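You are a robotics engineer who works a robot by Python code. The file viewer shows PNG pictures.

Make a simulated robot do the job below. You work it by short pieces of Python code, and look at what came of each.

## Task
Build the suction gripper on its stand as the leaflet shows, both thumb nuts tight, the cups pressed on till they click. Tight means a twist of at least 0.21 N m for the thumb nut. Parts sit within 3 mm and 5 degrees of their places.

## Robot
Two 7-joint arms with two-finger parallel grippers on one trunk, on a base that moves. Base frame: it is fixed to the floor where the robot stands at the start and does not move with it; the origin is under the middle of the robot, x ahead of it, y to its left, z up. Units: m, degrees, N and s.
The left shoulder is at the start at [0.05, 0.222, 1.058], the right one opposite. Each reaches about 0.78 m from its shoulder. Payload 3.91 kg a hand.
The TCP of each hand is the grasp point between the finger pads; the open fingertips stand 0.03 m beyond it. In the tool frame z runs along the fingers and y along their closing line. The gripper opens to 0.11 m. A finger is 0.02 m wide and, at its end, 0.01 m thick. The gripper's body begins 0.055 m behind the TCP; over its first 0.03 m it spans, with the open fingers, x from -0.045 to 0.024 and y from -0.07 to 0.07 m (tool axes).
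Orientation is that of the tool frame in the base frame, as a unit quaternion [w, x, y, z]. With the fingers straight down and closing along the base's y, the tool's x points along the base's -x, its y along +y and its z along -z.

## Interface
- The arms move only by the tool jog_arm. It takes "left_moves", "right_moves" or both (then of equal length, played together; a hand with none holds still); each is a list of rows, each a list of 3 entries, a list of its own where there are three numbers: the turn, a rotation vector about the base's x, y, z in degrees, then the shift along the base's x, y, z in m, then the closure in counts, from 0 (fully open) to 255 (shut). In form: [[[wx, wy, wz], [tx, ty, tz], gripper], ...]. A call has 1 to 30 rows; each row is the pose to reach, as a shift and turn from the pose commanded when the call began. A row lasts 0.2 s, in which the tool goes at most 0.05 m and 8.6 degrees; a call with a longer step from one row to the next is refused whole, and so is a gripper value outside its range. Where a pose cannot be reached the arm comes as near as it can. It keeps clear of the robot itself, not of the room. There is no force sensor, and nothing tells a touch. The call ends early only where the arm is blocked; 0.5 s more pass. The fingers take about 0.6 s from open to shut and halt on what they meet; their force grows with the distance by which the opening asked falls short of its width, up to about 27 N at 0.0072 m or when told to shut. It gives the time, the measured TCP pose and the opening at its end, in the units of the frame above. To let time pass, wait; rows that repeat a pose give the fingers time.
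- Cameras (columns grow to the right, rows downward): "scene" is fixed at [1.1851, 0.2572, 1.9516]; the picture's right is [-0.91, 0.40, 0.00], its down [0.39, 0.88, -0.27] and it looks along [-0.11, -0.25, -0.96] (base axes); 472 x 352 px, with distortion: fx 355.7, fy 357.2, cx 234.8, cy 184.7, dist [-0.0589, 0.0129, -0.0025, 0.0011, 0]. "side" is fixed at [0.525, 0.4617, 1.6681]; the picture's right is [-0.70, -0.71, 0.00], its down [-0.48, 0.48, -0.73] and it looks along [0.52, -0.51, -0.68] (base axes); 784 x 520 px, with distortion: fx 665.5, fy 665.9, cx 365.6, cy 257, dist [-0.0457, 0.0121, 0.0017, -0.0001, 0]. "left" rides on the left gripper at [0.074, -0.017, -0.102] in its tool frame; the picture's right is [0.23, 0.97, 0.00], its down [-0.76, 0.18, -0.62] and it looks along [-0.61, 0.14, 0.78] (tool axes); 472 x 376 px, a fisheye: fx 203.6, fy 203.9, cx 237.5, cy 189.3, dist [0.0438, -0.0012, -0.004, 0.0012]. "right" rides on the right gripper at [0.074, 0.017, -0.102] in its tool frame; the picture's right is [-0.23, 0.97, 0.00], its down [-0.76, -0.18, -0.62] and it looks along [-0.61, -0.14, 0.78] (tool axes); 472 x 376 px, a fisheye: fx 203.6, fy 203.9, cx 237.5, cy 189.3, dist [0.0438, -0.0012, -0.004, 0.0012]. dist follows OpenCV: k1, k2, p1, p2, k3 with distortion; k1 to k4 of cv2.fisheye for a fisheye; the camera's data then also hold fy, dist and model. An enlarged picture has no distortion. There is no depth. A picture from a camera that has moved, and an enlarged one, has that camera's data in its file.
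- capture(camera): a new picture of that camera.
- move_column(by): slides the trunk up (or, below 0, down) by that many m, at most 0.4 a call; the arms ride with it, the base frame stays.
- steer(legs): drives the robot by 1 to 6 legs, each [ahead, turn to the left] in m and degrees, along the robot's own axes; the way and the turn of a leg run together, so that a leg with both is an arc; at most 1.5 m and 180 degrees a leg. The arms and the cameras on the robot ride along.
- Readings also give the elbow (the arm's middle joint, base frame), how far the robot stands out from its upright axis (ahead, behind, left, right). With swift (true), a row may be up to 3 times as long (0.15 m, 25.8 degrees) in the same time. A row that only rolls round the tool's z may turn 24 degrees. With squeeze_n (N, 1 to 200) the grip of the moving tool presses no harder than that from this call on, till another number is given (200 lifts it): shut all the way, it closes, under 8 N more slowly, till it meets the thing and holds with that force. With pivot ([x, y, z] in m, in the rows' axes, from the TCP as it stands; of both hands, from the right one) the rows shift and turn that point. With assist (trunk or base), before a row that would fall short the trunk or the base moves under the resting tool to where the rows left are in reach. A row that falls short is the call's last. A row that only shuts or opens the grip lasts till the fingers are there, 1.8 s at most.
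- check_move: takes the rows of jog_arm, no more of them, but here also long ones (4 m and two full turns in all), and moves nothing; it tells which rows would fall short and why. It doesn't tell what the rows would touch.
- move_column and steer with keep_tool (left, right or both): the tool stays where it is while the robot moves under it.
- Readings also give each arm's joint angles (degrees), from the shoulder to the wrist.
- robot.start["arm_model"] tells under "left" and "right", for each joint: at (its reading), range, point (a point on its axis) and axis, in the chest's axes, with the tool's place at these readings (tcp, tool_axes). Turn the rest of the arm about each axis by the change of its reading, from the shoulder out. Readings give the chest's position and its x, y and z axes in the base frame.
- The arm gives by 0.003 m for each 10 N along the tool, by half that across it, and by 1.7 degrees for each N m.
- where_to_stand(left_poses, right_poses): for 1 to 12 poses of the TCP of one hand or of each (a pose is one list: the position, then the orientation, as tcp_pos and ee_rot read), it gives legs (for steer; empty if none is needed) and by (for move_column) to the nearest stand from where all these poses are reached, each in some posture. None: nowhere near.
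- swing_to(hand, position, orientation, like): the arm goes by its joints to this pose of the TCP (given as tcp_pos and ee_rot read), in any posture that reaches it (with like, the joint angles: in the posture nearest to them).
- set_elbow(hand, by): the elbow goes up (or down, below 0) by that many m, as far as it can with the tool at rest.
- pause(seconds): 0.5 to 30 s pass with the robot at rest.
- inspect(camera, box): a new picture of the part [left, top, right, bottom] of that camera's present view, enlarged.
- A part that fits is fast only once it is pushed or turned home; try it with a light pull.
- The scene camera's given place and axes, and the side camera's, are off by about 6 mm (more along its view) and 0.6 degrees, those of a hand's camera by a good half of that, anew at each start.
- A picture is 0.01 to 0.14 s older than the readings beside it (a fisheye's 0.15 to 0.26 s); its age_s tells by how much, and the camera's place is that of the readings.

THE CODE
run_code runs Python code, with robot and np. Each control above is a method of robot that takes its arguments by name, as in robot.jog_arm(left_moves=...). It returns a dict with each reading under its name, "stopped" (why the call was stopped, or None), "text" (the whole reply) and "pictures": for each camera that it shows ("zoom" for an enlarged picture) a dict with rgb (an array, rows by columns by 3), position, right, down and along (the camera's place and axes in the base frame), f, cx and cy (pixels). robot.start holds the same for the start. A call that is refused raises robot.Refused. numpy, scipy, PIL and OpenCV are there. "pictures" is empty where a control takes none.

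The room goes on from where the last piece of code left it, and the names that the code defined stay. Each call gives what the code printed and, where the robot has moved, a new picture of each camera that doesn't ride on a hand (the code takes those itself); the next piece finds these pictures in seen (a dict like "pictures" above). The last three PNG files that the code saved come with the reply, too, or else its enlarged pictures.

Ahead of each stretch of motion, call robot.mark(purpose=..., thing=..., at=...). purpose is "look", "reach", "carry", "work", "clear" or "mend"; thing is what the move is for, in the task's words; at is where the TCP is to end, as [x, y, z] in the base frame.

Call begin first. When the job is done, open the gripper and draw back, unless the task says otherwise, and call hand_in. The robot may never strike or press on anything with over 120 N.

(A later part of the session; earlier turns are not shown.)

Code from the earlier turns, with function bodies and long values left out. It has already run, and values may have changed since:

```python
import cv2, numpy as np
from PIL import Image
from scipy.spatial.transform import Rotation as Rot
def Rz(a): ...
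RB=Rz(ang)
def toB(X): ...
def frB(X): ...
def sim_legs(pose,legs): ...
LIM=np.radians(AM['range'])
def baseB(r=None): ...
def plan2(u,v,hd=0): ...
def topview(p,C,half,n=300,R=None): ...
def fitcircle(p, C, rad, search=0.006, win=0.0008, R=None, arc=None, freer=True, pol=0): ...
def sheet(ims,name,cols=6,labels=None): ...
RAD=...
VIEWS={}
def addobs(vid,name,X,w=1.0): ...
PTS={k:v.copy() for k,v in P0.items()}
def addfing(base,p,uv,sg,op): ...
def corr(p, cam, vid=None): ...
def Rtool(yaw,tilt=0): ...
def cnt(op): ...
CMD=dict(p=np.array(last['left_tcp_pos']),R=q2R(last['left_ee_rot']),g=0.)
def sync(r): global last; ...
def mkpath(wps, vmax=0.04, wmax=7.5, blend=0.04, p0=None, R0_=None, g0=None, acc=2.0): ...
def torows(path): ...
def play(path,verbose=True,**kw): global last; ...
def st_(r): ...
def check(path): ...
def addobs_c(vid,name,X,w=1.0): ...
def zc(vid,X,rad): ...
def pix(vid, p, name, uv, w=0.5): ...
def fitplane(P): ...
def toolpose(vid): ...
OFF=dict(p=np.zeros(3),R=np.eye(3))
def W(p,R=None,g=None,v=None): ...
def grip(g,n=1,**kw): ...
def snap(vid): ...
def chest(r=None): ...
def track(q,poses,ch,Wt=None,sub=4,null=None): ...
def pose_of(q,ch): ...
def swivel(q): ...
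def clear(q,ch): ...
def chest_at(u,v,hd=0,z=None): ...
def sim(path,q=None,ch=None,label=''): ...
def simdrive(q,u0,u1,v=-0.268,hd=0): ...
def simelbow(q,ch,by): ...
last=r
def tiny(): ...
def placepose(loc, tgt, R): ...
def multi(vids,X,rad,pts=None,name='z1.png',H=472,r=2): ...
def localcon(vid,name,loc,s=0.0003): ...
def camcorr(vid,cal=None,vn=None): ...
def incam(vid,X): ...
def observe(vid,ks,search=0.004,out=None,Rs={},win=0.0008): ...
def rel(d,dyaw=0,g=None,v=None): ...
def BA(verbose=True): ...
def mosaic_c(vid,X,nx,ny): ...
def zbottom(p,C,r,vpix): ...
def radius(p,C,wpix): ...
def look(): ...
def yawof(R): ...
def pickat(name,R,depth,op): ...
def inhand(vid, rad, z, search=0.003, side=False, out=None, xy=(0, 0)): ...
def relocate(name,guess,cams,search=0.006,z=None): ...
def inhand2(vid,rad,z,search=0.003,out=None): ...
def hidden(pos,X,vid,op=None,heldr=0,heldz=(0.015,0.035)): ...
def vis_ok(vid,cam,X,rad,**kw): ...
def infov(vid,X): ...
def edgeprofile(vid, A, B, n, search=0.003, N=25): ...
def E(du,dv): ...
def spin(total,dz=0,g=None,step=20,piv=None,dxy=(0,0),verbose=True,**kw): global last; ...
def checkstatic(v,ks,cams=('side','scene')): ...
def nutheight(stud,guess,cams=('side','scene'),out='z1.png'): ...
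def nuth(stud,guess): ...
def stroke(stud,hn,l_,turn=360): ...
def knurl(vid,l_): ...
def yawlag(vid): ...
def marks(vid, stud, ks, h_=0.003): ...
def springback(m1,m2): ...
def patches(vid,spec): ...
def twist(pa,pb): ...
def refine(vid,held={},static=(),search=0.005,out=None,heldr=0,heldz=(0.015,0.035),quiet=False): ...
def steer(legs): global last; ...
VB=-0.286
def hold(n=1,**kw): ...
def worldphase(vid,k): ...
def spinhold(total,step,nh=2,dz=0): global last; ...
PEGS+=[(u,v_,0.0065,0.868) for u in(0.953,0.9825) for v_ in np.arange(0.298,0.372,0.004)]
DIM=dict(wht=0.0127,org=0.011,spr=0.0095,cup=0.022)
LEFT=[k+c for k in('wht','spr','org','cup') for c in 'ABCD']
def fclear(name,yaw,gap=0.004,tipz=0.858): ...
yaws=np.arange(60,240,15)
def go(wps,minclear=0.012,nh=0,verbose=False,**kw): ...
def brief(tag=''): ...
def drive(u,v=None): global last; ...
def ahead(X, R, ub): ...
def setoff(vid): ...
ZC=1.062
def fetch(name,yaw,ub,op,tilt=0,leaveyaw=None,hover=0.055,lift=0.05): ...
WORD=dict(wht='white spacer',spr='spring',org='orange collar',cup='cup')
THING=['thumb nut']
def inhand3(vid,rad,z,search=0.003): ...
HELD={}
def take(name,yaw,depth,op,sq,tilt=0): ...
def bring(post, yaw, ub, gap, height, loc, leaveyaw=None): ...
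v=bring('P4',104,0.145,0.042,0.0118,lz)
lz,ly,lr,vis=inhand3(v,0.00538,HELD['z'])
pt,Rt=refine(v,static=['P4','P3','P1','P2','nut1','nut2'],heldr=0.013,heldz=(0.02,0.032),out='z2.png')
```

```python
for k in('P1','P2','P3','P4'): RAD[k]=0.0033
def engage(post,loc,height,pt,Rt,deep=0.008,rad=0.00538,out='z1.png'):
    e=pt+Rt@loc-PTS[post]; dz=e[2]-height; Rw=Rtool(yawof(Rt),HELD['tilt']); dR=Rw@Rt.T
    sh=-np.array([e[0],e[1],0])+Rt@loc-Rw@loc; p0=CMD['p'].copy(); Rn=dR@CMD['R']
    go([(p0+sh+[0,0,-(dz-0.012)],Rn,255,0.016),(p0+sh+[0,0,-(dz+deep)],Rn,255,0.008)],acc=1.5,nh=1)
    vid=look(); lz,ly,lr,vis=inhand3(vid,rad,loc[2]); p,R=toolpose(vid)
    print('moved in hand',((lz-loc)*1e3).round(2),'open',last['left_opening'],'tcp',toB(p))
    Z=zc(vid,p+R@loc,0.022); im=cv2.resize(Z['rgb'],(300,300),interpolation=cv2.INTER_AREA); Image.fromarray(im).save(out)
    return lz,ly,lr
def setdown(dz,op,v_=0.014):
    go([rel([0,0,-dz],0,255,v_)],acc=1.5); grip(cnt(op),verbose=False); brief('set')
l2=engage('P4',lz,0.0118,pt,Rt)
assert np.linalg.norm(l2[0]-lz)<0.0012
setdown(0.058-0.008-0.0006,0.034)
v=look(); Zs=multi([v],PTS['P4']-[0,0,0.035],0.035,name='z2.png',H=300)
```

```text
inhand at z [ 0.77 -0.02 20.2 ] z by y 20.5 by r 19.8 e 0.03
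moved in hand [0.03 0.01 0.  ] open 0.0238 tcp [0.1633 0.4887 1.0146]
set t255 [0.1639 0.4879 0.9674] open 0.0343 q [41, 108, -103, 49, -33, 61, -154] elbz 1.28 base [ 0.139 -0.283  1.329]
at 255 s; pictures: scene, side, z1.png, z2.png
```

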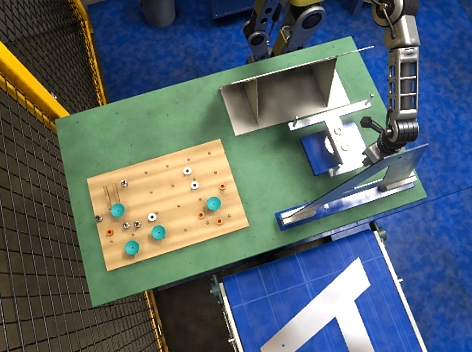

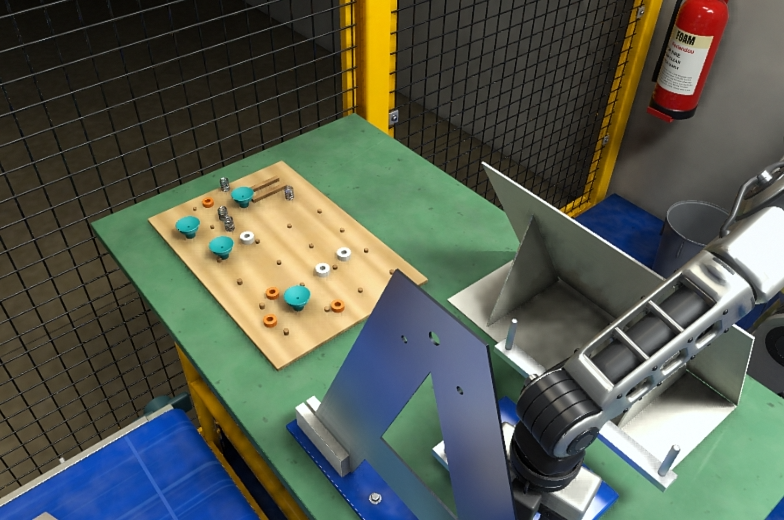

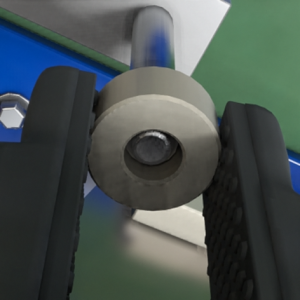

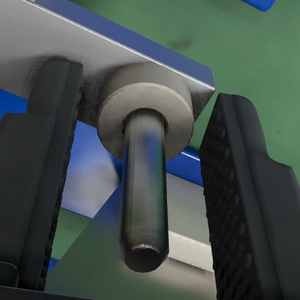

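```python
def near(name,n=6):
    ks=[k for k in LEFT if k[:3]!='spr']; ks.sort(key=lambda k:np.linalg.norm(PTS[k]-PTS[name])); return ks[:n]
UB=dict(P1=0.25,P2=0.145,P3=0.19,P4=0.145)
STATIC=['P1','P2','P3','P4','nut1','nut2']
def ringcycle(name,pyaw,ub,post,yaw,tilt=0,leaveyaw=None):
    global v
    w=name[:3]=='wht'; D=2*DIM[name[:3]]; height=0.0118 if w else 0.0098; depth=height-0.002-0.01*np.sin(np.radians(tilt))
    v=fetch(name,pyaw,ub,D+0.009,tilt=tilt,lift=0.075,leaveyaw=leaveyaw)
    refine(v,static=near(name)); assert name in RES and RES[name]<0.5
    v=take(name,pyaw,depth,D+0.008,9,tilt); assert abs(HELD['op']-D)<0.003
    lz=inhand3(v,0.00538,HELD['z'])[0]
    v=bring(post,yaw,UB[post],0.042,height,lz)
    lz,ly,lr,_=inhand3(v,0.00538,HELD['z']); assert abs(ly[2]-lz[2])<0.0025 and abs(lz[0])<0.004
    pt,Rt=refine(v,static=STATIC,heldr=D/2,heldz=(lz[2],lz[2]+height),search=0.004,out='z3.png'); assert len(RES)>=1 and max(RES.values())<0.8
    print('over post',((pt+Rt@lz-PTS[post])@RB*1e3).round(1))
    l2=engage(post,lz,height,pt,Rt); assert np.linalg.norm(l2[0]-lz)<0.0012
    setdown((0.058 if w else 0.058-SEAT['org'])-0.008-0.0006,D+0.009)
    v=look(); multi([v],PTS[post]-[0,0,0.03],0.035,name='z2.png',H=300)
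SEAT={}
ringcycle('whtC',102,0.60,'P3',104)
```

```text
drove t260 [0.6961 0.3812 1.0526] open 0.0343 q [26, 133, -80, 90, -42, 55, -132] elbz 1.39 base [ 0.59  -0.28  -0.971]
hover t262 [0.7022 0.3826 0.922 ] open 0.0343 q [27, 116, -90, 85, -45, 39, -130] elbz 1.33 base [ 0.59  -0.279 -0.971]
refine [ 0.   0.9 -0.3] [ 0.   -0.    0.01] {'whtC': 0.07, 'whtD': 0.07}
grip t265 [0.7044 0.3806 0.8906] open 0.0246 q [28, 111, -94, 82, -43, 36, -131] elbz 1.31 base [ 0.59  -0.279 -0.971]
inhand at z [ 0.04 -0.15 20.2 ] z by y 21.5 by r 20.1 e 0.05
drove t270 [0.2824 0.4902 1.0665] open 0.0246 q [26, 113, -73, 49, -43, 74, -144] elbz 1.32 base [ 0.192 -0.281  1.229]
inhand at z [ 0.1 -0.1 20.2] z by y 21.1 by r 19.5 e 0.05
refine [-0.5 -0.4 -0. ] [-0.   -0.04  0.01] {'P2': 0.21, 'P3': 0.16, 'P4': 0.05, 'nut1': 0.09, 'nut2': 0.3}
over post [-0.8  1.  54.8]
inhand at z [ 0.02 -0.17 20.2 ] z by y 21.7 by r 20.6 e 0.05
moved in hand [-0.08 -0.07  0.  ] open 0.0246 tcp [0.2841 0.4883 1.014 ]
set t275 [0.2843 0.4878 0.9667] open 0.0346 q [30, 104, -86, 48, -39, 62, -145] elbz 1.27 base [ 0.191 -0.281  1.229]
at 275 s; pictures: scene, side, z3.png, z1.png, z2.png
```

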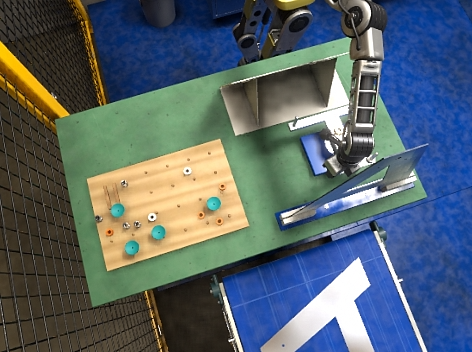

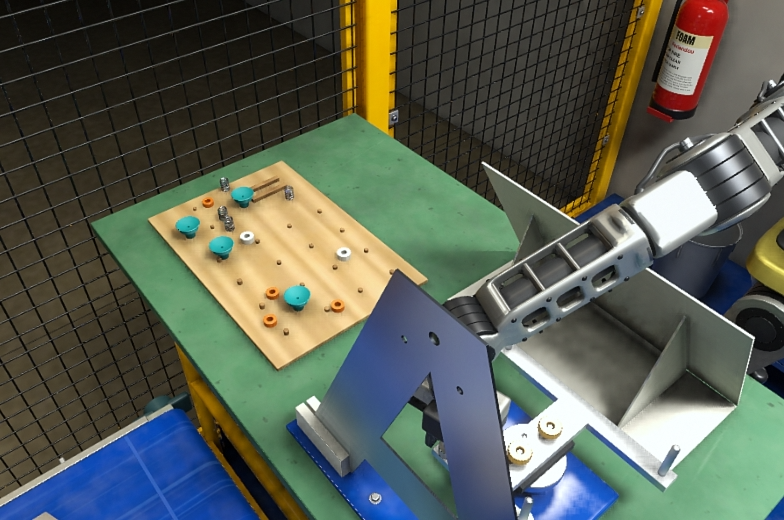

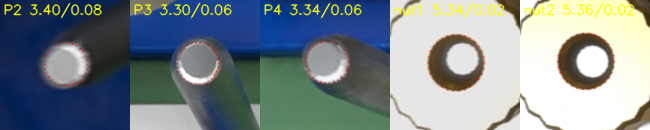

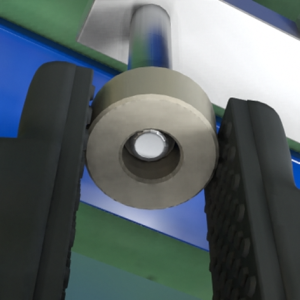

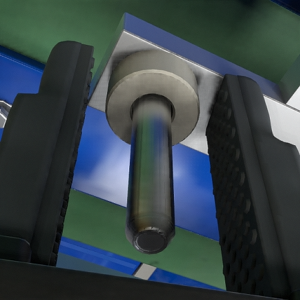

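```python
ringcycle('whtD',130,0.54,'P2',135)
```

```text
drove t280 [0.7075 0.3326 1.052 ] open 0.0349 q [16, 134, -68, 100, -42, 49, -90] elbz 1.42 base [ 0.538 -0.275 -0.171]
hover t282 [0.7142 0.3277 0.922 ] open 0.0349 q [8, 117, -70, 97, -50, 33, -84] elbz 1.34 base [ 0.539 -0.274 -0.271]
refine [ 1.8  0.6 -0.8] [-0.01 -0.02  0.02] {'whtD': 0.08, 'whtA': 0.08}
grip t284 [0.7112 0.3258 0.8922] open 0.0234 q [6, 112, -70, 94, -52, 30, -83] elbz 1.32 base [ 0.539 -0.274 -0.271]
inhand at z [ 1.35 -0.12 20.2 ] z by y 21.2 by r 21.1 e 0.02
sim q [   3.  147. -106.  108.    8.   40. -156.] J2 0 [0.032 0.223 0.802] err 0.0000
drove t290 [0.0989 0.3071 1.0657] open 0.0234 q [2, 146, -106, 107, 11, 40, -158] elbz 1.46 base [ 0.147 -0.277  1.429]
inhand at z [ 1.4  -0.11 20.2 ] z by y 21.2 by r 21.4 e 0.02
refine [0.4 0.3 0.3] [-0.03 -0.02 -0.02] {'P2': 0.19, 'P3': 0.33, 'P4': 0.11, 'nut1': 0.27, 'nut2': 0.4}
over post [-0.4  0.  54.5]
sim q [   4.  139. -107.  108.   12.   32. -159.] J2 1 [0.021 0.175 0.236] err 0.0001
inhand at z [ 1.42 -0.13 20.2 ] z by y 21.4 by r 21.2 e 0.03
moved in hand [ 0.02 -0.02 -0.  ] open 0.0234 tcp [0.0989 0.309  1.0146]
set t295 [0.1004 0.3084 0.9668] open 0.0346 q [10, 132, -108, 106, 6, 25, -154] elbz 1.41 base [ 0.147 -0.276  1.429]
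at 295 s; pictures: scene, side, z3.png, z1.png, z2.png
```

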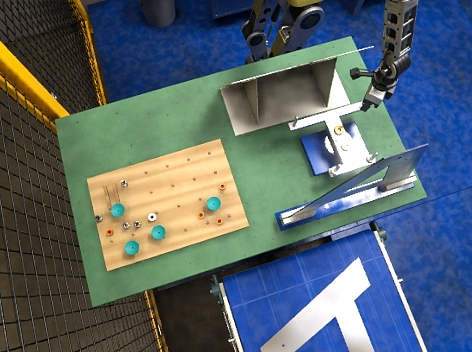

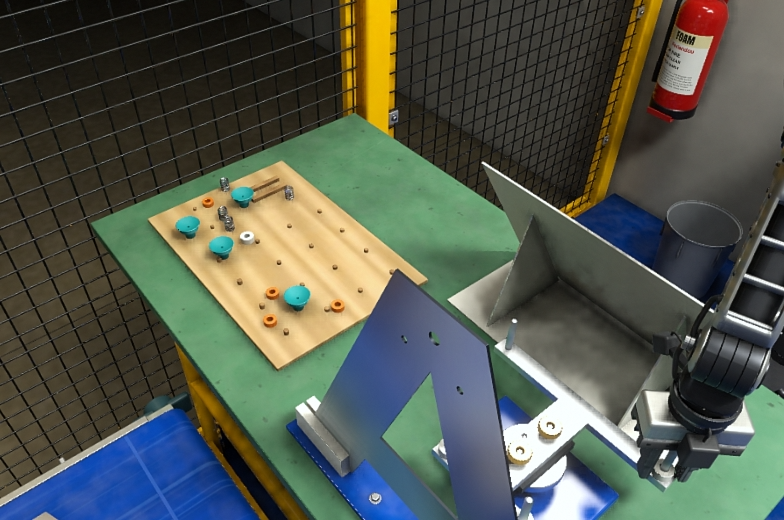

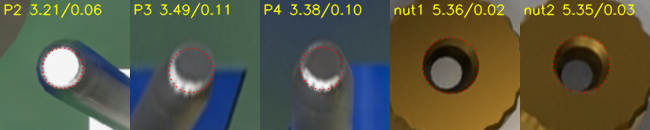

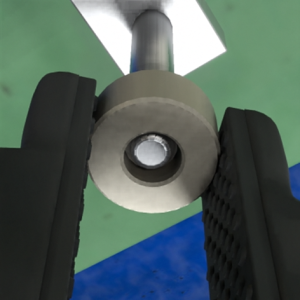

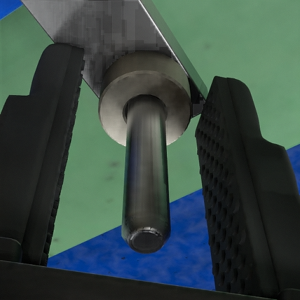

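```python
VB=-0.285
def planlegs(u):
    s=baseB(); D=u-s[0]; best=None
    for a in np.arange(-3,3.01,0.25):
        e=sim_legs(s,[[D,a]])[-1]; c=((e[1]-VB)/0.003)**2+(e[2]/0.7)**2
        if best is None or c<best[0]: best=(c,a,e)
    if best[0]<2.0: return [[round(float(D),4),float(best[1])]],best[2]
    legs=plan2(u,VB,0.2); return legs,sim_legs(s,legs)[-1]
def drive(u):
    global last
    legs,e=planlegs(u); s=baseB()
    q=np.radians(last['left_joint angles']); pth=sim_legs(s,legs); c=[clear(q,chest_at(*x)) for x in pth[::3]]
    cl=min(x['leaf'] for x in c),min(x['A'] for x in c),max(x['umax'] for x in c)
    assert cl[0]>0.012 and cl[1]>0.012 and cl[2]<1.102 and np.abs(pth[:,2]).max()<4.5, ('drive clearance',cl,legs)
    r=robot.steer(legs=legs); last=r
    extra=[l for l in r['text'].split('\n') if l.split(':')[0] not in r]
    if r['stopped'] or extra: print('!!',r['stopped'],extra)
    p,R=sync(r); CMD.update(p=p,R=R); OFF.update(p=np.zeros(3),R=np.eye(3)); brief('drove'); assert not r['stopped']
    return r
def ahead(X,R,ub):
    s=baseB(); e=planlegs(ub)[1]; Tn=Rz(s[2]-e[2])
    return frB([s[0],s[1],0])+Tn@(np.array(X)-frB([e[0],e[1],0])),Tn@R
print([(y,int(fclear('whtA',y)*1e3)) for y in range(185,250,8)])
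ringcycle('whtA',230,0.66,'P1',222,leaveyaw=190)
```

```text
[(185, 2), (193, 2), (201, 1), (209, 1), (217, 2), (225, 4), (233, 6), (241, 4), (249, 2)]
drove t301 [0.862  0.4427 1.0494] open 0.0346 q [-41, 129, -65, 59, 23, 63, -74] elbz 1.35 base [ 0.667 -0.286  0.629]
hover t303 [0.8593 0.4406 0.9229] open 0.0346 q [-57, 115, -42, 54, 15, 50, -31] elbz 1.28 base [ 0.668 -0.286  0.629]
refine [2.9 2.7 2.6] [-0.02 -0.05 -0.93] {'cupC': 0.41, 'cupA': 0.28, 'orgA': 0.26, 'orgB': 0.36}
Traceback (most recent call last):
  File "code82", line 25, in <module>
    ringcycle('whtA',230,0.66,'P1',222,leaveyaw=190)
    ~~~~~~~~~^^^^^^^^^^^^^^^^^^^^^^^^^^^^^^^^^^^^^^^
  File "code80", line 10, in ringcycle
    refine(v,static=near(name)); assert name in RES and RES[name]<0.5
                                        ^^^^^^^^^^^^^^^^^^^^^^^^^^^^^
AssertionError
at 303 s; pictures: scene, side, 910_zoom.png, 911_zoom.png, 912_zoom.png
```

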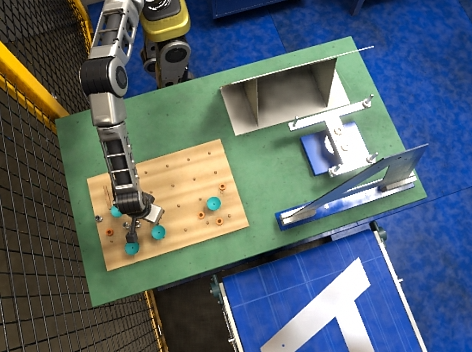

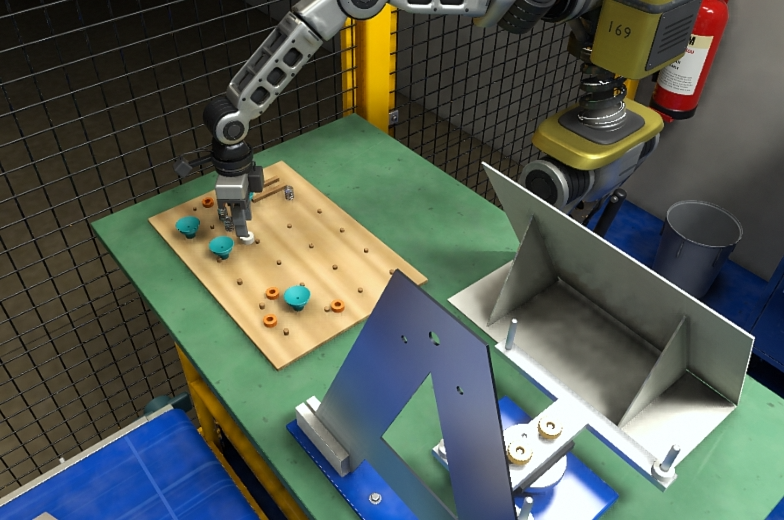

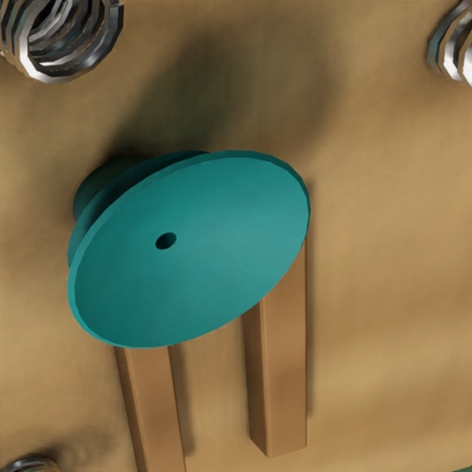

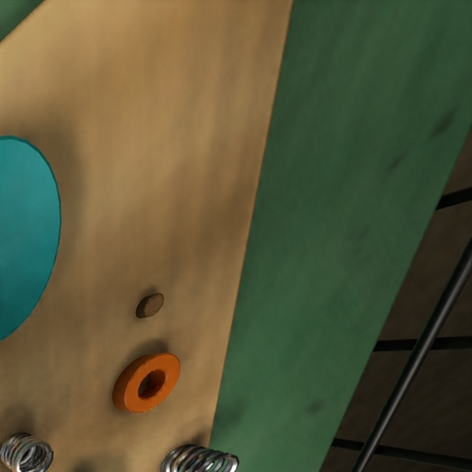

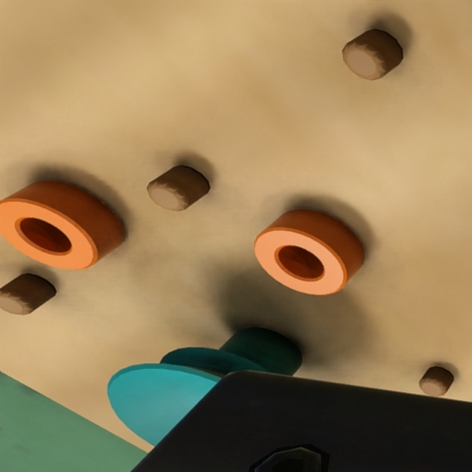

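```python
print(VIEWS[v]['pic']['age_s'])
last=robot.pause(seconds=0.5); brief()
v=look(); refine(v,static=near('whtA'),out='z2.png')
multi([v],PTS['whtA'],0.04,[PTS['whtA']],H=400);
```

```text
0.186
 t304 [0.8595 0.4405 0.9234] open 0.0346 q [-56, 115, -42, 54, 15, 50, -31] elbz 1.28 base [ 0.668 -0.286  0.629]
refine [ 2.1  2.3 -2.2] [ 0.05 -0.06  0.02] {'whtA': 0.13, 'cupC': 0.18, 'cupA': 0.1, 'cupB': 0.13, 'orgA': 0.01, 'orgB': 0.09}
at 304 s; pictures: scene, side, z2.png, z1.png
```

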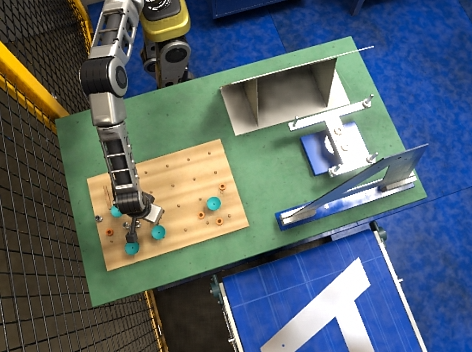

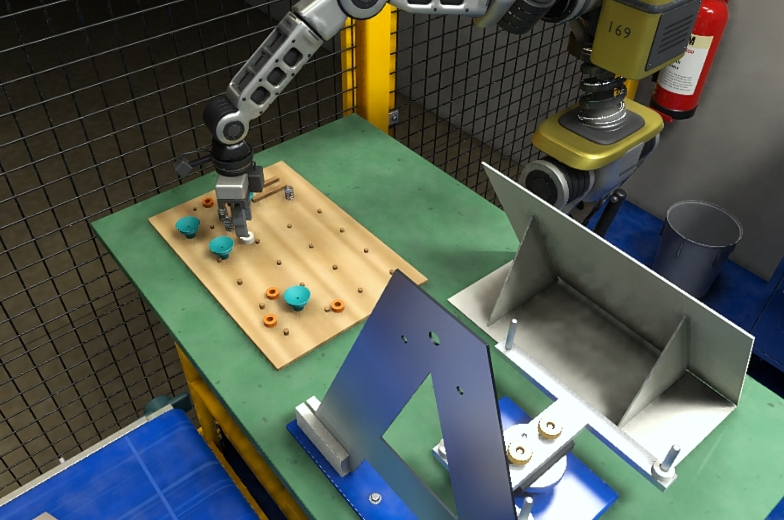

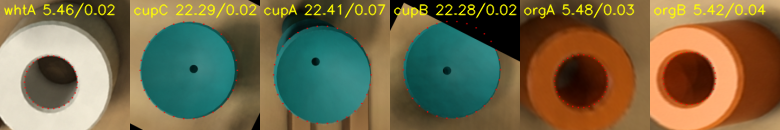

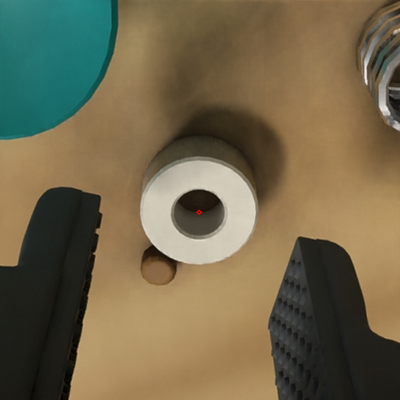

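```python
_go=go
def go(wps,nh=0,**kw):
    global last
    r=_go(wps,nh=0,**kw)
    if nh: r=last=robot.pause(seconds=0.5)
    return r
def ringplace(name,pyaw,post,yaw,tilt=0):
    global v
    w=name[:3]=='wht'; D=2*DIM[name[:3]]; height=0.0118 if w else 0.0098; depth=height-0.002-0.01*np.sin(np.radians(tilt))
    assert name in RES and RES[name]<0.5
    v=take(name,pyaw,depth,D+0.008,9,tilt); assert abs(HELD['op']-D)<0.003
    lz=inhand3(v,0.00538,HELD['z'])[0]
    v=bring(post,yaw,UB[post],0.042,height,lz)
    lz,ly,lr,_=inhand3(v,0.00538,HELD['z']); assert abs(ly[2]-lz[2])<0.0028 and abs(lz[0])<0.004
    lz=(lz+(ly+lr)/2)/2 if abs(ly[2]-lr[2])<0.002 else lz
    pt,Rt=refine(v,static=STATIC,heldr=D/2,heldz=(lz[2],lz[2]+height),search=0.004,out='z3.png'); assert len(RES)>=1 and max(RES.values())<0.8
    print('over post',((pt+Rt@lz-PTS[post])@RB*1e3).round(1))
    l2=engage(post,lz,height,pt,Rt); assert np.linalg.norm(l2[0]-lz)<0.0012
    setdown((0.058 if w else 0.058-SEAT['org'])-0.008-0.0006,D+0.009)
    v=look(); multi([v],PTS[post]-[0,0,0.03],0.035,name='z2.png',H=300)
def ringcycle(name,pyaw,ub,post,yaw,tilt=0,leaveyaw=None):
    global v
    v=fetch(name,pyaw,ub,2*DIM[name[:3]]+0.009,tilt=tilt,lift=0.075,leaveyaw=leaveyaw)
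    refine(v,static=near(name)); ringplace(name,pyaw,post,yaw,tilt)
UB['P1']=0.2
ringplace('whtA',230,'P1',220)
```

```text
sim q [-64. 112. -32.  52.  10.  48. -29.] J1 2 [0.258 0.324 0.93 ] err 0.0001
grip t307 [0.8587 0.4387 0.8897] open 0.0239 q [-57, 110, -32, 53, 2, 47, -25] elbz 1.26 base [ 0.668 -0.286  0.629]
inhand at z [-0.16  0.02 20.2 ] z by y 20.2 by r 10.9 e 0.06
sim q [ -9. 147. -73. 105.  -1.  41. -35.] J2 0 [0.237 0.325 0.93 ] err 0.0001
Traceback (most recent call last):
  File "code84", line 27, in <module>
    ringplace('whtA',230,'P1',220)
    ~~~~~~~~~^^^^^^^^^^^^^^^^^^^^^
  File "code84", line 14, in ringplace
    v=bring(post,yaw,UB[post],0.042,height,lz)
  File "code78", line 20, in bring
    drive(ub); assert abs(last['left_opening']-HELD['op'])<0.0015,'lost'
    ~~~~~^^^^
  File "code82", line 15, in drive
    assert cl[0]>0.012 and cl[1]>0.012 and cl[2]<1.102 and np.abs(pth[:,2]).max()<4.5, ('drive clearance',cl,legs)
           ^^^^^^^^^^^^^^^^^^^^^^^^^^^^^^^^^^^^^^^^^^^^^^^^^^^^^^^^^^^^^^^^^^^^^^^^^^
AssertionError: ('drive clearance', (np.float64(0.011988612923313019), np.float64(0.16864479356597298), np.float64(0.8691241816209728)), [[-0.4678, -1.0]])
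at 310 s; pictures: scene, side, 927_zoom.png
```

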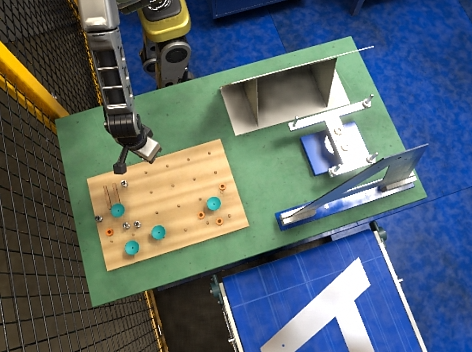

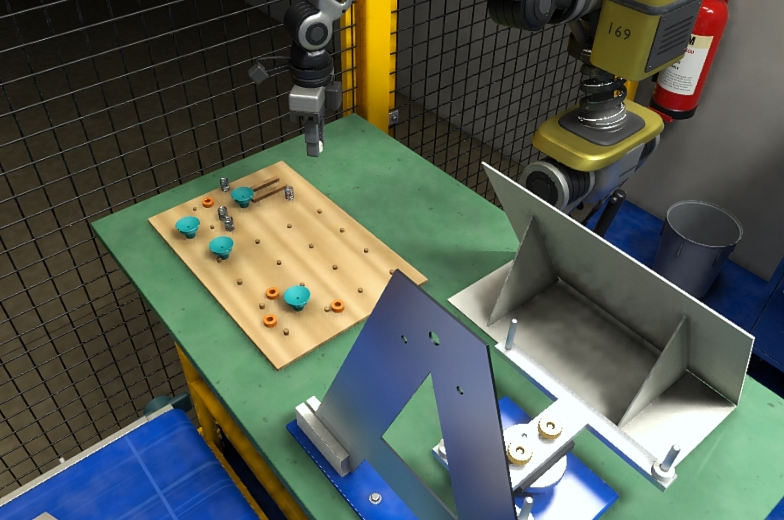

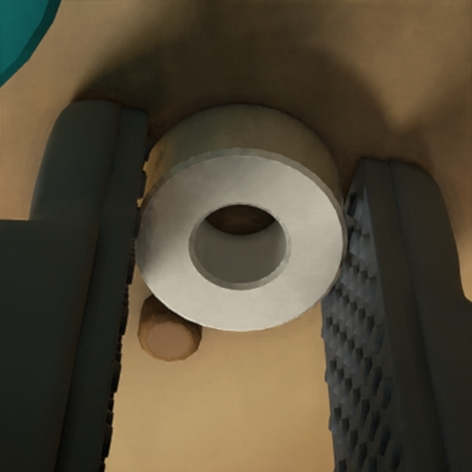

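```python
GB=np.array([[x,y,z] for x in(-0.027,0,0.026) for y in(-0.07,-0.035,0,0.035,0.07) for z in(-0.055,-0.07,-0.085,-0.11)]+[[-0.048,y,z] for y in(-0.025,0.025) for z in(-0.055,-0.08,-0.105)]+[[x,y,z] for x in(0.06,0.098) for y in(-0.037,0.003) for z in(-0.09,-0.107,-0.125)])
drive(UB['P1']); last=robot.pause(seconds=0.5); v=look(); post='P1'; height=0.0118; D=0.0254
lz,ly,lr,_=inhand3(v,0.00538,HELD['z']); assert abs(ly[2]-lz[2])<0.0028 and abs(lz[0])<0.004
pt,Rt=refine(v,static=STATIC,heldr=D/2,heldz=(lz[2],lz[2]+height),search=0.004,out='z3.png'); assert len(RES)>=1 and max(RES.values())<0.8
print('over post',((pt+Rt@lz-PTS[post])@RB*1e3).round(1))
l2=engage(post,lz,height,pt,Rt); assert np.linalg.norm(l2[0]-lz)<0.0012
setdown(0.058-0.008-0.0006,D+0.009)
v=look(); multi([v],PTS[post]-[0,0,0.03],0.035,name='z2.png',H=300)
ims=[]
for k in('sprA','sprB','sprC','sprD'):
    for c in('side','scene'):
        z=zc(c,PTS[k],0.02); ims.append(cv2.resize(topview(z,PTS[k],0.014,280),(170,170),interpolation=cv2.INTER_AREA))
sheet(ims,'z1.png',8)
```

```text
drove t313 [0.3414 0.311  1.0635] open 0.024 q [-10, 146, -73, 105, 1, 40, -36] elbz 1.46 base [ 0.187 -0.283 -1.071]
inhand at z [ 0.48 -0.09 20.2 ] z by y 21.0 by r 20.0 e 0.03
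refine [ 0.8 -0.1 -0.6] [-0.01 -0.11  0.08] {'P1': 0.04, 'P3': 0.36, 'P4': 0.47, 'nut1': 0.1, 'nut2': 0.18}
over post [-7.8  3.6 52.3]
sim q [-13. 140. -70. 105.  -0.  33. -34.] J2 1 [0.022 0.167 0.426] err 0.0001
inhand at z [ 0.42 -0.05 20.2 ] z by y 20.7 by r 20.8 e 0.02
moved in hand [-0.07  0.04  0.  ] open 0.024 tcp [0.3483 0.3076 1.0145]
set t318 [0.3495 0.3077 0.9653] open 0.0345 q [-16, 132, -67, 103, 0, 26, -33] elbz 1.40 base [ 0.186 -0.283 -1.071]
at 318 s; pictures: scene, side, z3.png, z2.png, z1.png
```

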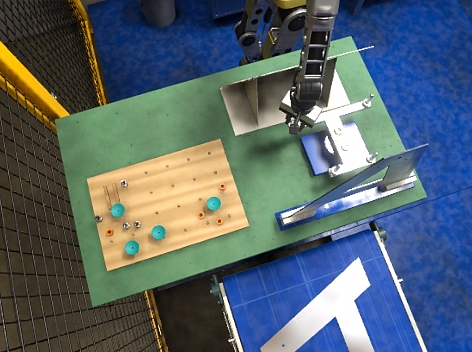

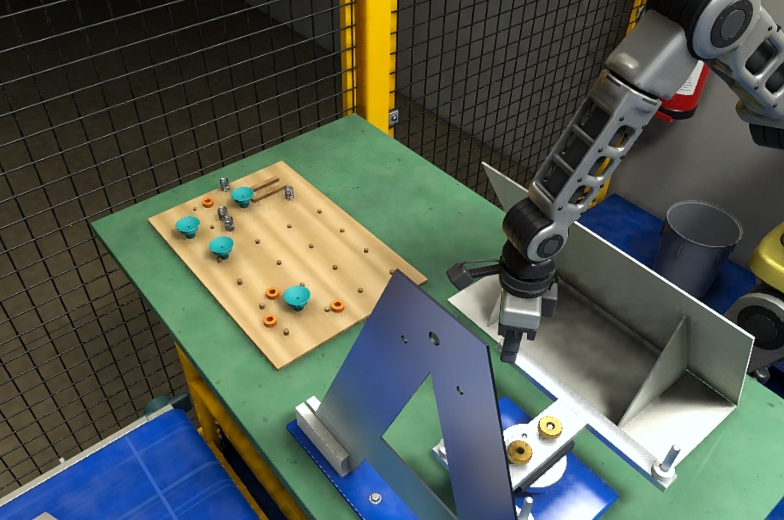

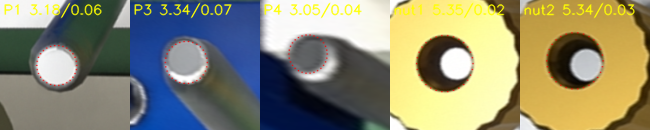

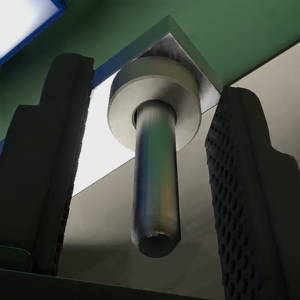

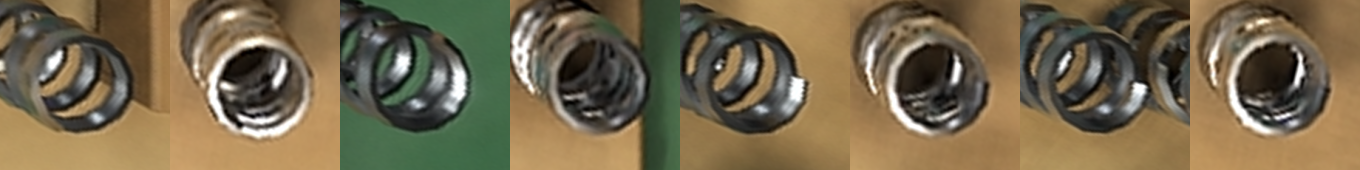

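```python
def springpick(name,pyaw,ub,leaveyaw=None):
    global v
    v=fetch(name,pyaw,ub,0.027,lift=0.075,leaveyaw=leaveyaw)
    pt,Rt=refine(v,static=near(name,5)); assert len(RES)>=2
    z=zc(v,PTS[name],0.02); C,r_,e,vis=fitcircle(z,PTS[name],0.009,search=0.002); print('spring seen',((C-PTS[name])@RB*1e3).round(1),round(r_*1e3,2),round(e*1e3,2))
    if e<0.0003 and np.linalg.norm(C-PTS[name])<0.0025: PTS[name]=(PTS[name]+C)/2
    v=take(name,pyaw,0.015,0.026,9)
    lz,ly,lr,vis2=inhand3(v,0.009,HELD['z'],search=0.002)
    sheet([vis,vis2],'z2.png',2); return lz
lz=springpick('sprD',195,0.70)
pt,Rt=toolpose(v); multi([v,'side'],pt+Rt@lz+[0,0,-0.008],0.025,[pt+Rt@lz],H=400);
```

```text
drove t324 [0.8925 0.4568 1.0525] open 0.0269 q [-21, 120, -53, 54, -11, 64, -52] elbz 1.35 base [ 0.697 -0.283  1.129]
hover t326 [0.9104 0.4491 0.9372] open 0.0269 q [-42, 108, -30, 50, -18, 54, -48] elbz 1.28 base [ 0.697 -0.283  1.129]
refine [ 2.1  2.7 -0.2] [ 0.02 -0.02 -0.  ] {'cupB': 0.08, 'cupA': 0.1}
spring seen [ 1.2 -0.3  0. ] 8.44 0.07
grip t328 [0.9078 0.4485 0.8965] open 0.0175 q [-57, 104, -14, 46, -21, 52, -48] elbz 1.25 base [ 0.697 -0.283  1.129]
inhand at z [ 1.77 -0.15 15.  ] z by y 16.2 by r 23.0 e 0.07
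at 328 s; pictures: scene, side, z2.png, z1.png
```

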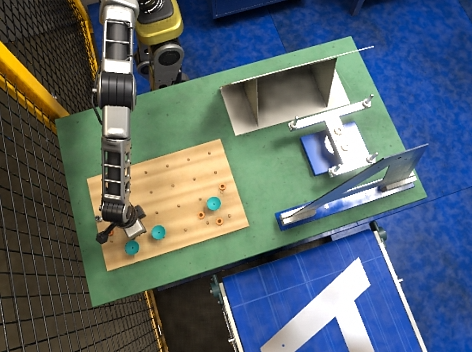

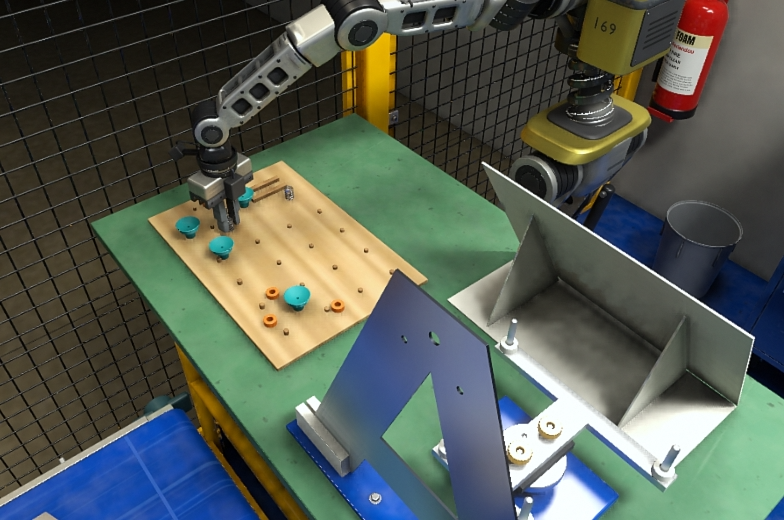

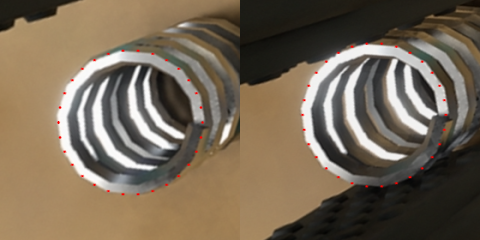

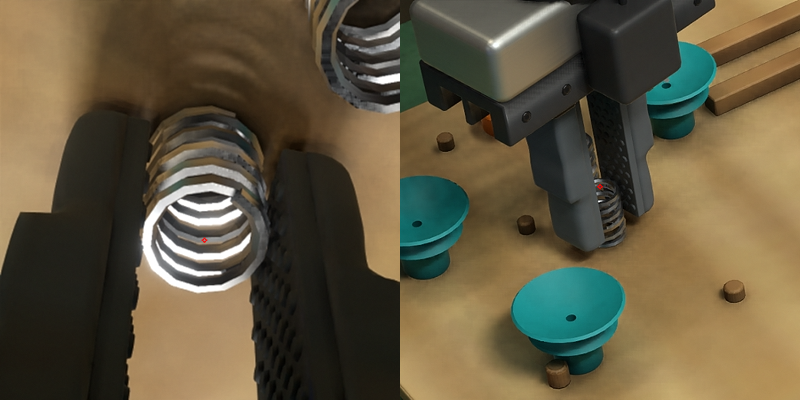

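```python
def springplace(post,yaw,lz):
    global v
    height=0.0250
    v=bring(post,yaw,UB[post],0.036,height,lz)
    lz,ly,lr,vis=inhand3(v,0.0086,HELD['z']+0.0006,search=0.002); assert abs(lz[1])<0.0007 and abs(lz[0])<0.004
    pt,Rt=refine(v,static=STATIC,heldr=0.009,heldz=(lz[2],lz[2]+height),search=0.004); assert len(RES)>=1 and max(RES.values())<0.8
    print('over post',((pt+Rt@lz-PTS[post])@RB*1e3).round(1))
    l2=engage(post,lz,height,pt,Rt,deep=0.010,rad=0.0086); assert np.linalg.norm(l2[0]-lz)<0.0012
    setdown(0.058-0.0118-0.010-0.0004,0.027)
    v=look(); multi([v],PTS[post]-[0,0,0.025],0.035,name='z2.png',H=300)
springplace('P2',140,lz)
```

```text
sim q [  -1.  144. -110.  104.   18.   43. -159.] J2 3 [0.074 0.302 1.001] err 0.0001
drove t335 [0.0975 0.3083 1.0671] open 0.0175 q [8, 146, -108, 104, 2, 41, -146] elbz 1.46 base [ 0.147 -0.289  0.029]
inhand at z [ 1.25 -0.   15.6 ] z by y 15.7 by r 17.9 e 0.09
refine [-0.2 -0.9 -0. ] [-0.05  0.02 -0.07] {'P2': 0.21, 'P4': 0.27, 'nut1': 0.23, 'nut2': 0.32}
over post [-0.6 -0.2 59.5]
sim q [  11.  140. -109.  105.    3.   35. -147.] J2 1 [0.028 0.185 0.242] err 0.0001
inhand at z [ 1.25 -0.01 15.6 ] z by y 15.8 by r 17.9 e 0.10
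moved in hand [-0.   -0.01  0.  ] open 0.0175 tcp [0.0974 0.3071 1.024 ]
set t339 [0.0972 0.3076 0.9868] open 0.0274 q [14, 135, -111, 104, 1, 29, -146] elbz 1.41 base [ 0.147 -0.289  0.029]
at 339 s; pictures: scene, side, z1.png, z2.png
```

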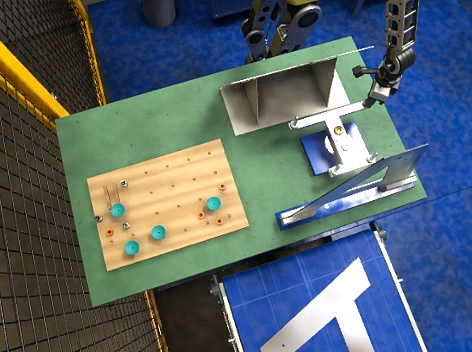

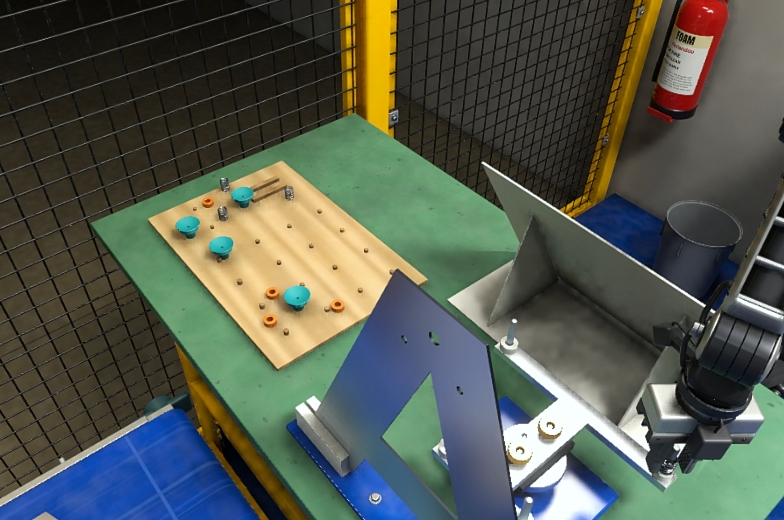

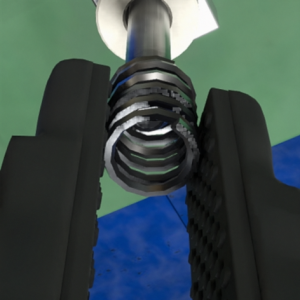

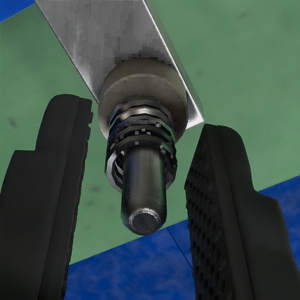

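```python
lz=springpick('sprA',162,0.69,leaveyaw=140); springplace('P1',140,lz)
```

```text
sim q [-15. 142. -56.  98. -10.  43. -97.] J2 1 [0.021 0.185 0.478] err 0.0001
drove t346 [0.8931 0.3112 1.0512] open 0.0274 q [-23, 147, -59, 98, 8, 42, -111] elbz 1.44 base [ 0.669 -0.286  0.829]
sim q [-42. 135. -45.  92.  11.  30. -88.] J2 1 [0.308 0.467 1.022] err 0.0001
hover t348 [0.9178 0.3101 0.9379] open 0.0274 q [-40, 134, -45, 92, 7, 29, -85] elbz 1.37 base [ 0.669 -0.286  0.829]
refine [2.6 1.6 0.5] [ 0.03 -0.02 -0.03] {'cupA': 0.16, 'orgA': 0.11}
spring seen [ 1.6 -1.   0. ] 8.34 0.05
grip t352 [0.9179 0.3082 0.8947] open 0.0172 q [-47, 129, -38, 89, 6, 26, -84] elbz 1.33 base [ 0.669 -0.286  0.829]
inhand at z [ 0.99  0.13 15.  ] z by y 14.2 by r 21.0 e 0.12
sim q [  -9.  147.  -74.  105.    0.   41. -116.] J2 0 [0.225 0.424 1.022] err 0.0001
drove t357 [0.3558 0.3112 1.0686] open 0.0172 q [-7, 146, -73, 104, -3, 41, -113] elbz 1.46 base [ 0.203 -0.283 -0.571]
inhand at z [-0.03  0.24 15.6 ] z by y 14.1 by r 10.0 e 0.10
refine [0.2 0.6 0. ] [ 0.01 -0.   -0.  ] {'P1': 0.01}
over post [ 4.7  3.6 60.1]
sim q [  -9.  141.  -72.  106.   -4.   34. -113.] J2 1 [0.022 0.184 0.453] err 0.0001
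inhand at z [-0.64  0.24 15.6 ] z by y 14.1 by r 16.8 e 0.08
moved in hand [-0.61 -0.    0.  ] open 0.0173 tcp [0.3504 0.3081 1.0235]
set t362 [0.3506 0.307  0.9867] open 0.0269 q [-10, 135, -71, 105, -5, 29, -111] elbz 1.42 base [ 0.203 -0.288 -0.671]
at 362 s; pictures: scene, side, z1.png, z2.png
```

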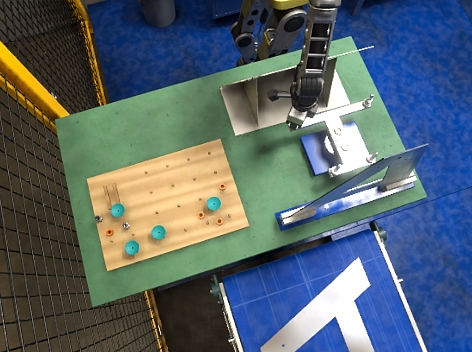

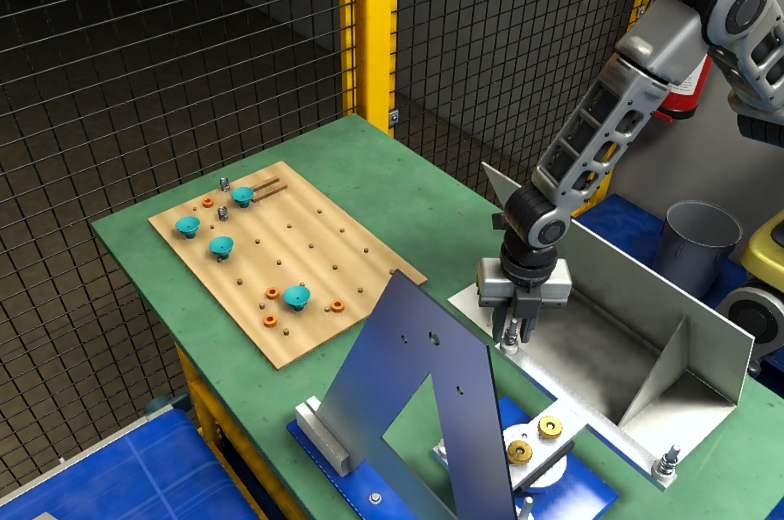

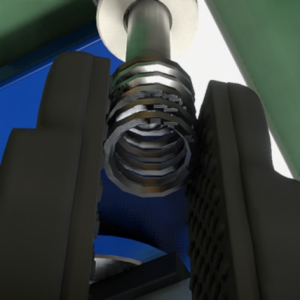

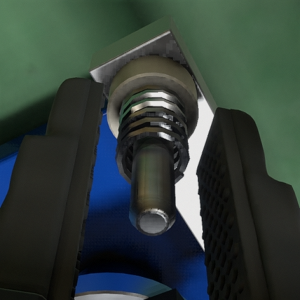

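```python
print([(y,int(fclear('sprC',y,tipz=0.866)*1e3)) for y in range(90,160,10)])
lz=springpick('sprC',135,0.70); springplace('P4',104,lz)
```

```text
[(90, 16), (100, 18), (110, 19), (120, 17), (130, 15), (140, 11), (150, 8)]
drove t368 [0.9373 0.449  1.0514] open 0.0269 q [-30, 122, -47, 53, -7, 64, -110] elbz 1.34 base [ 0.701 -0.281  0.629]
hover t370 [0.9412 0.4434 0.9365] open 0.0269 q [-50, 112, -26, 49, -12, 54, -108] elbz 1.28 base [ 0.702 -0.281  0.629]
refine [ 0.8  1.2 -0.1] [ 0.01 -0.01 -0.  ] {'cupA': 0.07}
Traceback (most recent call last):
  File "code89", line 3, in <module>
    lz=springpick('sprC',135,0.70); springplace('P4',104,lz)
  File "code86", line 5, in springpick
    pt,Rt=refine(v,static=near(name,5)); assert len(RES)>=2
                                                ^^^^^^^^^^^
AssertionError
at 370 s; pictures: scene, side, 1032_zoom.png, 1033_zoom.png
```

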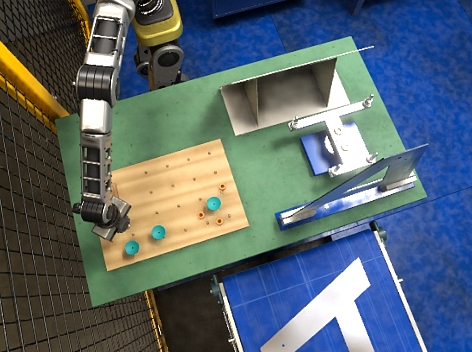

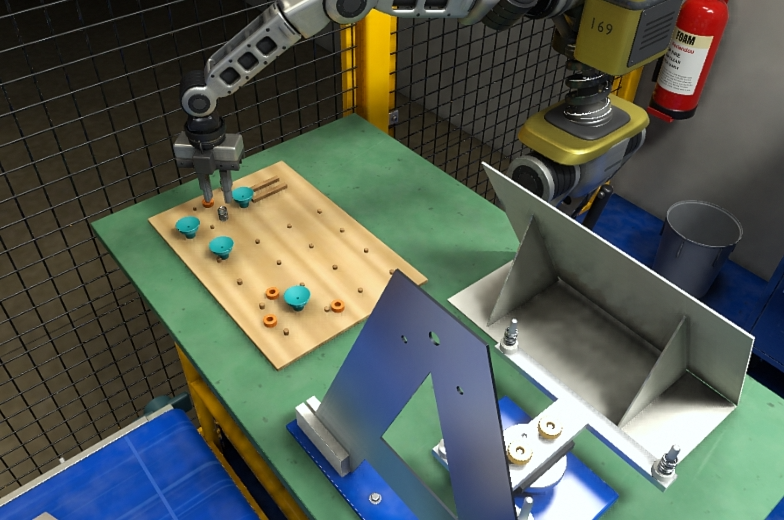

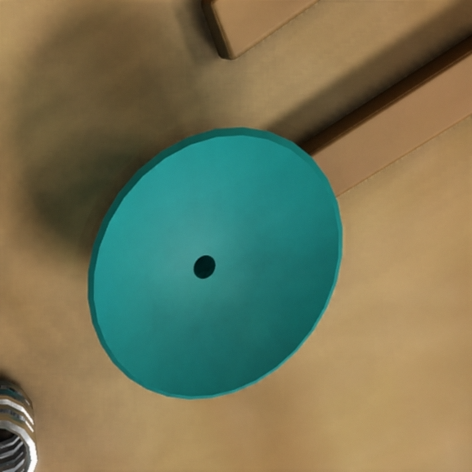

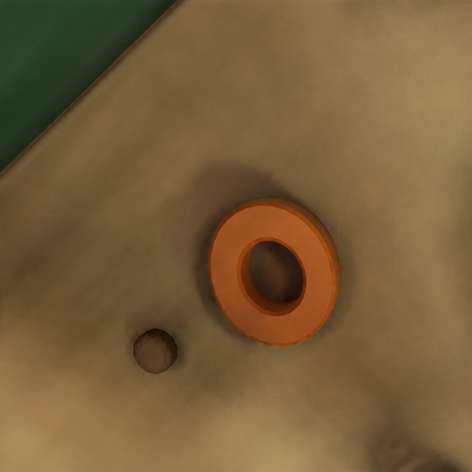

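```python
def springtake(name,pyaw):
    global v
    pt,Rt=refine(v,static=near(name,5)); assert len(RES)>=1
    z=zc(v,PTS[name],0.02); C,r_,e,vis=fitcircle(z,PTS[name],0.0085,search=0.002); print('spring seen',((C-PTS[name])@RB*1e3).round(1),round(r_*1e3,2),round(e*1e3,2))
    assert e<0.0003 and np.linalg.norm(C-PTS[name])<0.003; PTS[name]=(PTS[name]+2*C)/3
    v=take(name,pyaw,0.015,0.026,9); assert abs(HELD['op']-0.0175)<0.0015
    lz,ly,lr,vis2=inhand3(v,0.0086,HELD['z'],search=0.002); return lz
lz=springtake('sprC',135); springplace('P4',104,lz)
```

```text
refine [ 0.8  1.2 -0.1] [ 0.01 -0.01 -0.  ] {'cupA': 0.07}
spring seen [ 1.4 -1.   0. ] 8.42 0.05
sim q [ -66.  109.  -12.   46.  -14.   53. -108.] J1 0 [0.276 0.427 1.038] err 0.0001
grip t373 [0.94   0.4408 0.8972] open 0.0176 q [-65, 109, -12, 46, -13, 52, -108] elbz 1.25 base [ 0.702 -0.281  0.629]
inhand at z [ 1.36 -0.12 15.  ] z by y 16.0 by r 18.1 e 0.09
sim q [   0.  116.  -97.   46.    7.   70. -172.] J7 0 [0.254 0.253 1.038] err 0.0001
drove t380 [0.1618 0.4911 1.0675] open 0.0176 q [10, 116, -96, 46, -5, 69, -166] elbz 1.34 base [ 0.137 -0.283 -0.071]
inhand at z [ 0.89 -0.13 15.6 ] z by y 16.7 by r 19.0 e 0.10
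refine [-0.9  0.5  0.6] [-0.01  0.01 -0.  ] {'P3': 0.1, 'P4': 0.09, 'nut2': 0.21}
over post [-2.2  2.  61.3]
inhand at z [ 0.97 -0.11 15.6 ] z by y 16.6 by r 18.8 e 0.08
moved in hand [0.08 0.02 0.  ] open 0.0176 tcp [0.1638 0.4905 1.0209]
set t384 [0.1642 0.4903 0.9858] open 0.0275 q [14, 108, -100, 46, -4, 61, -166] elbz 1.30 base [ 0.137 -0.283 -0.071]
at 384 s; pictures: scene, side, z1.png, z2.png
```

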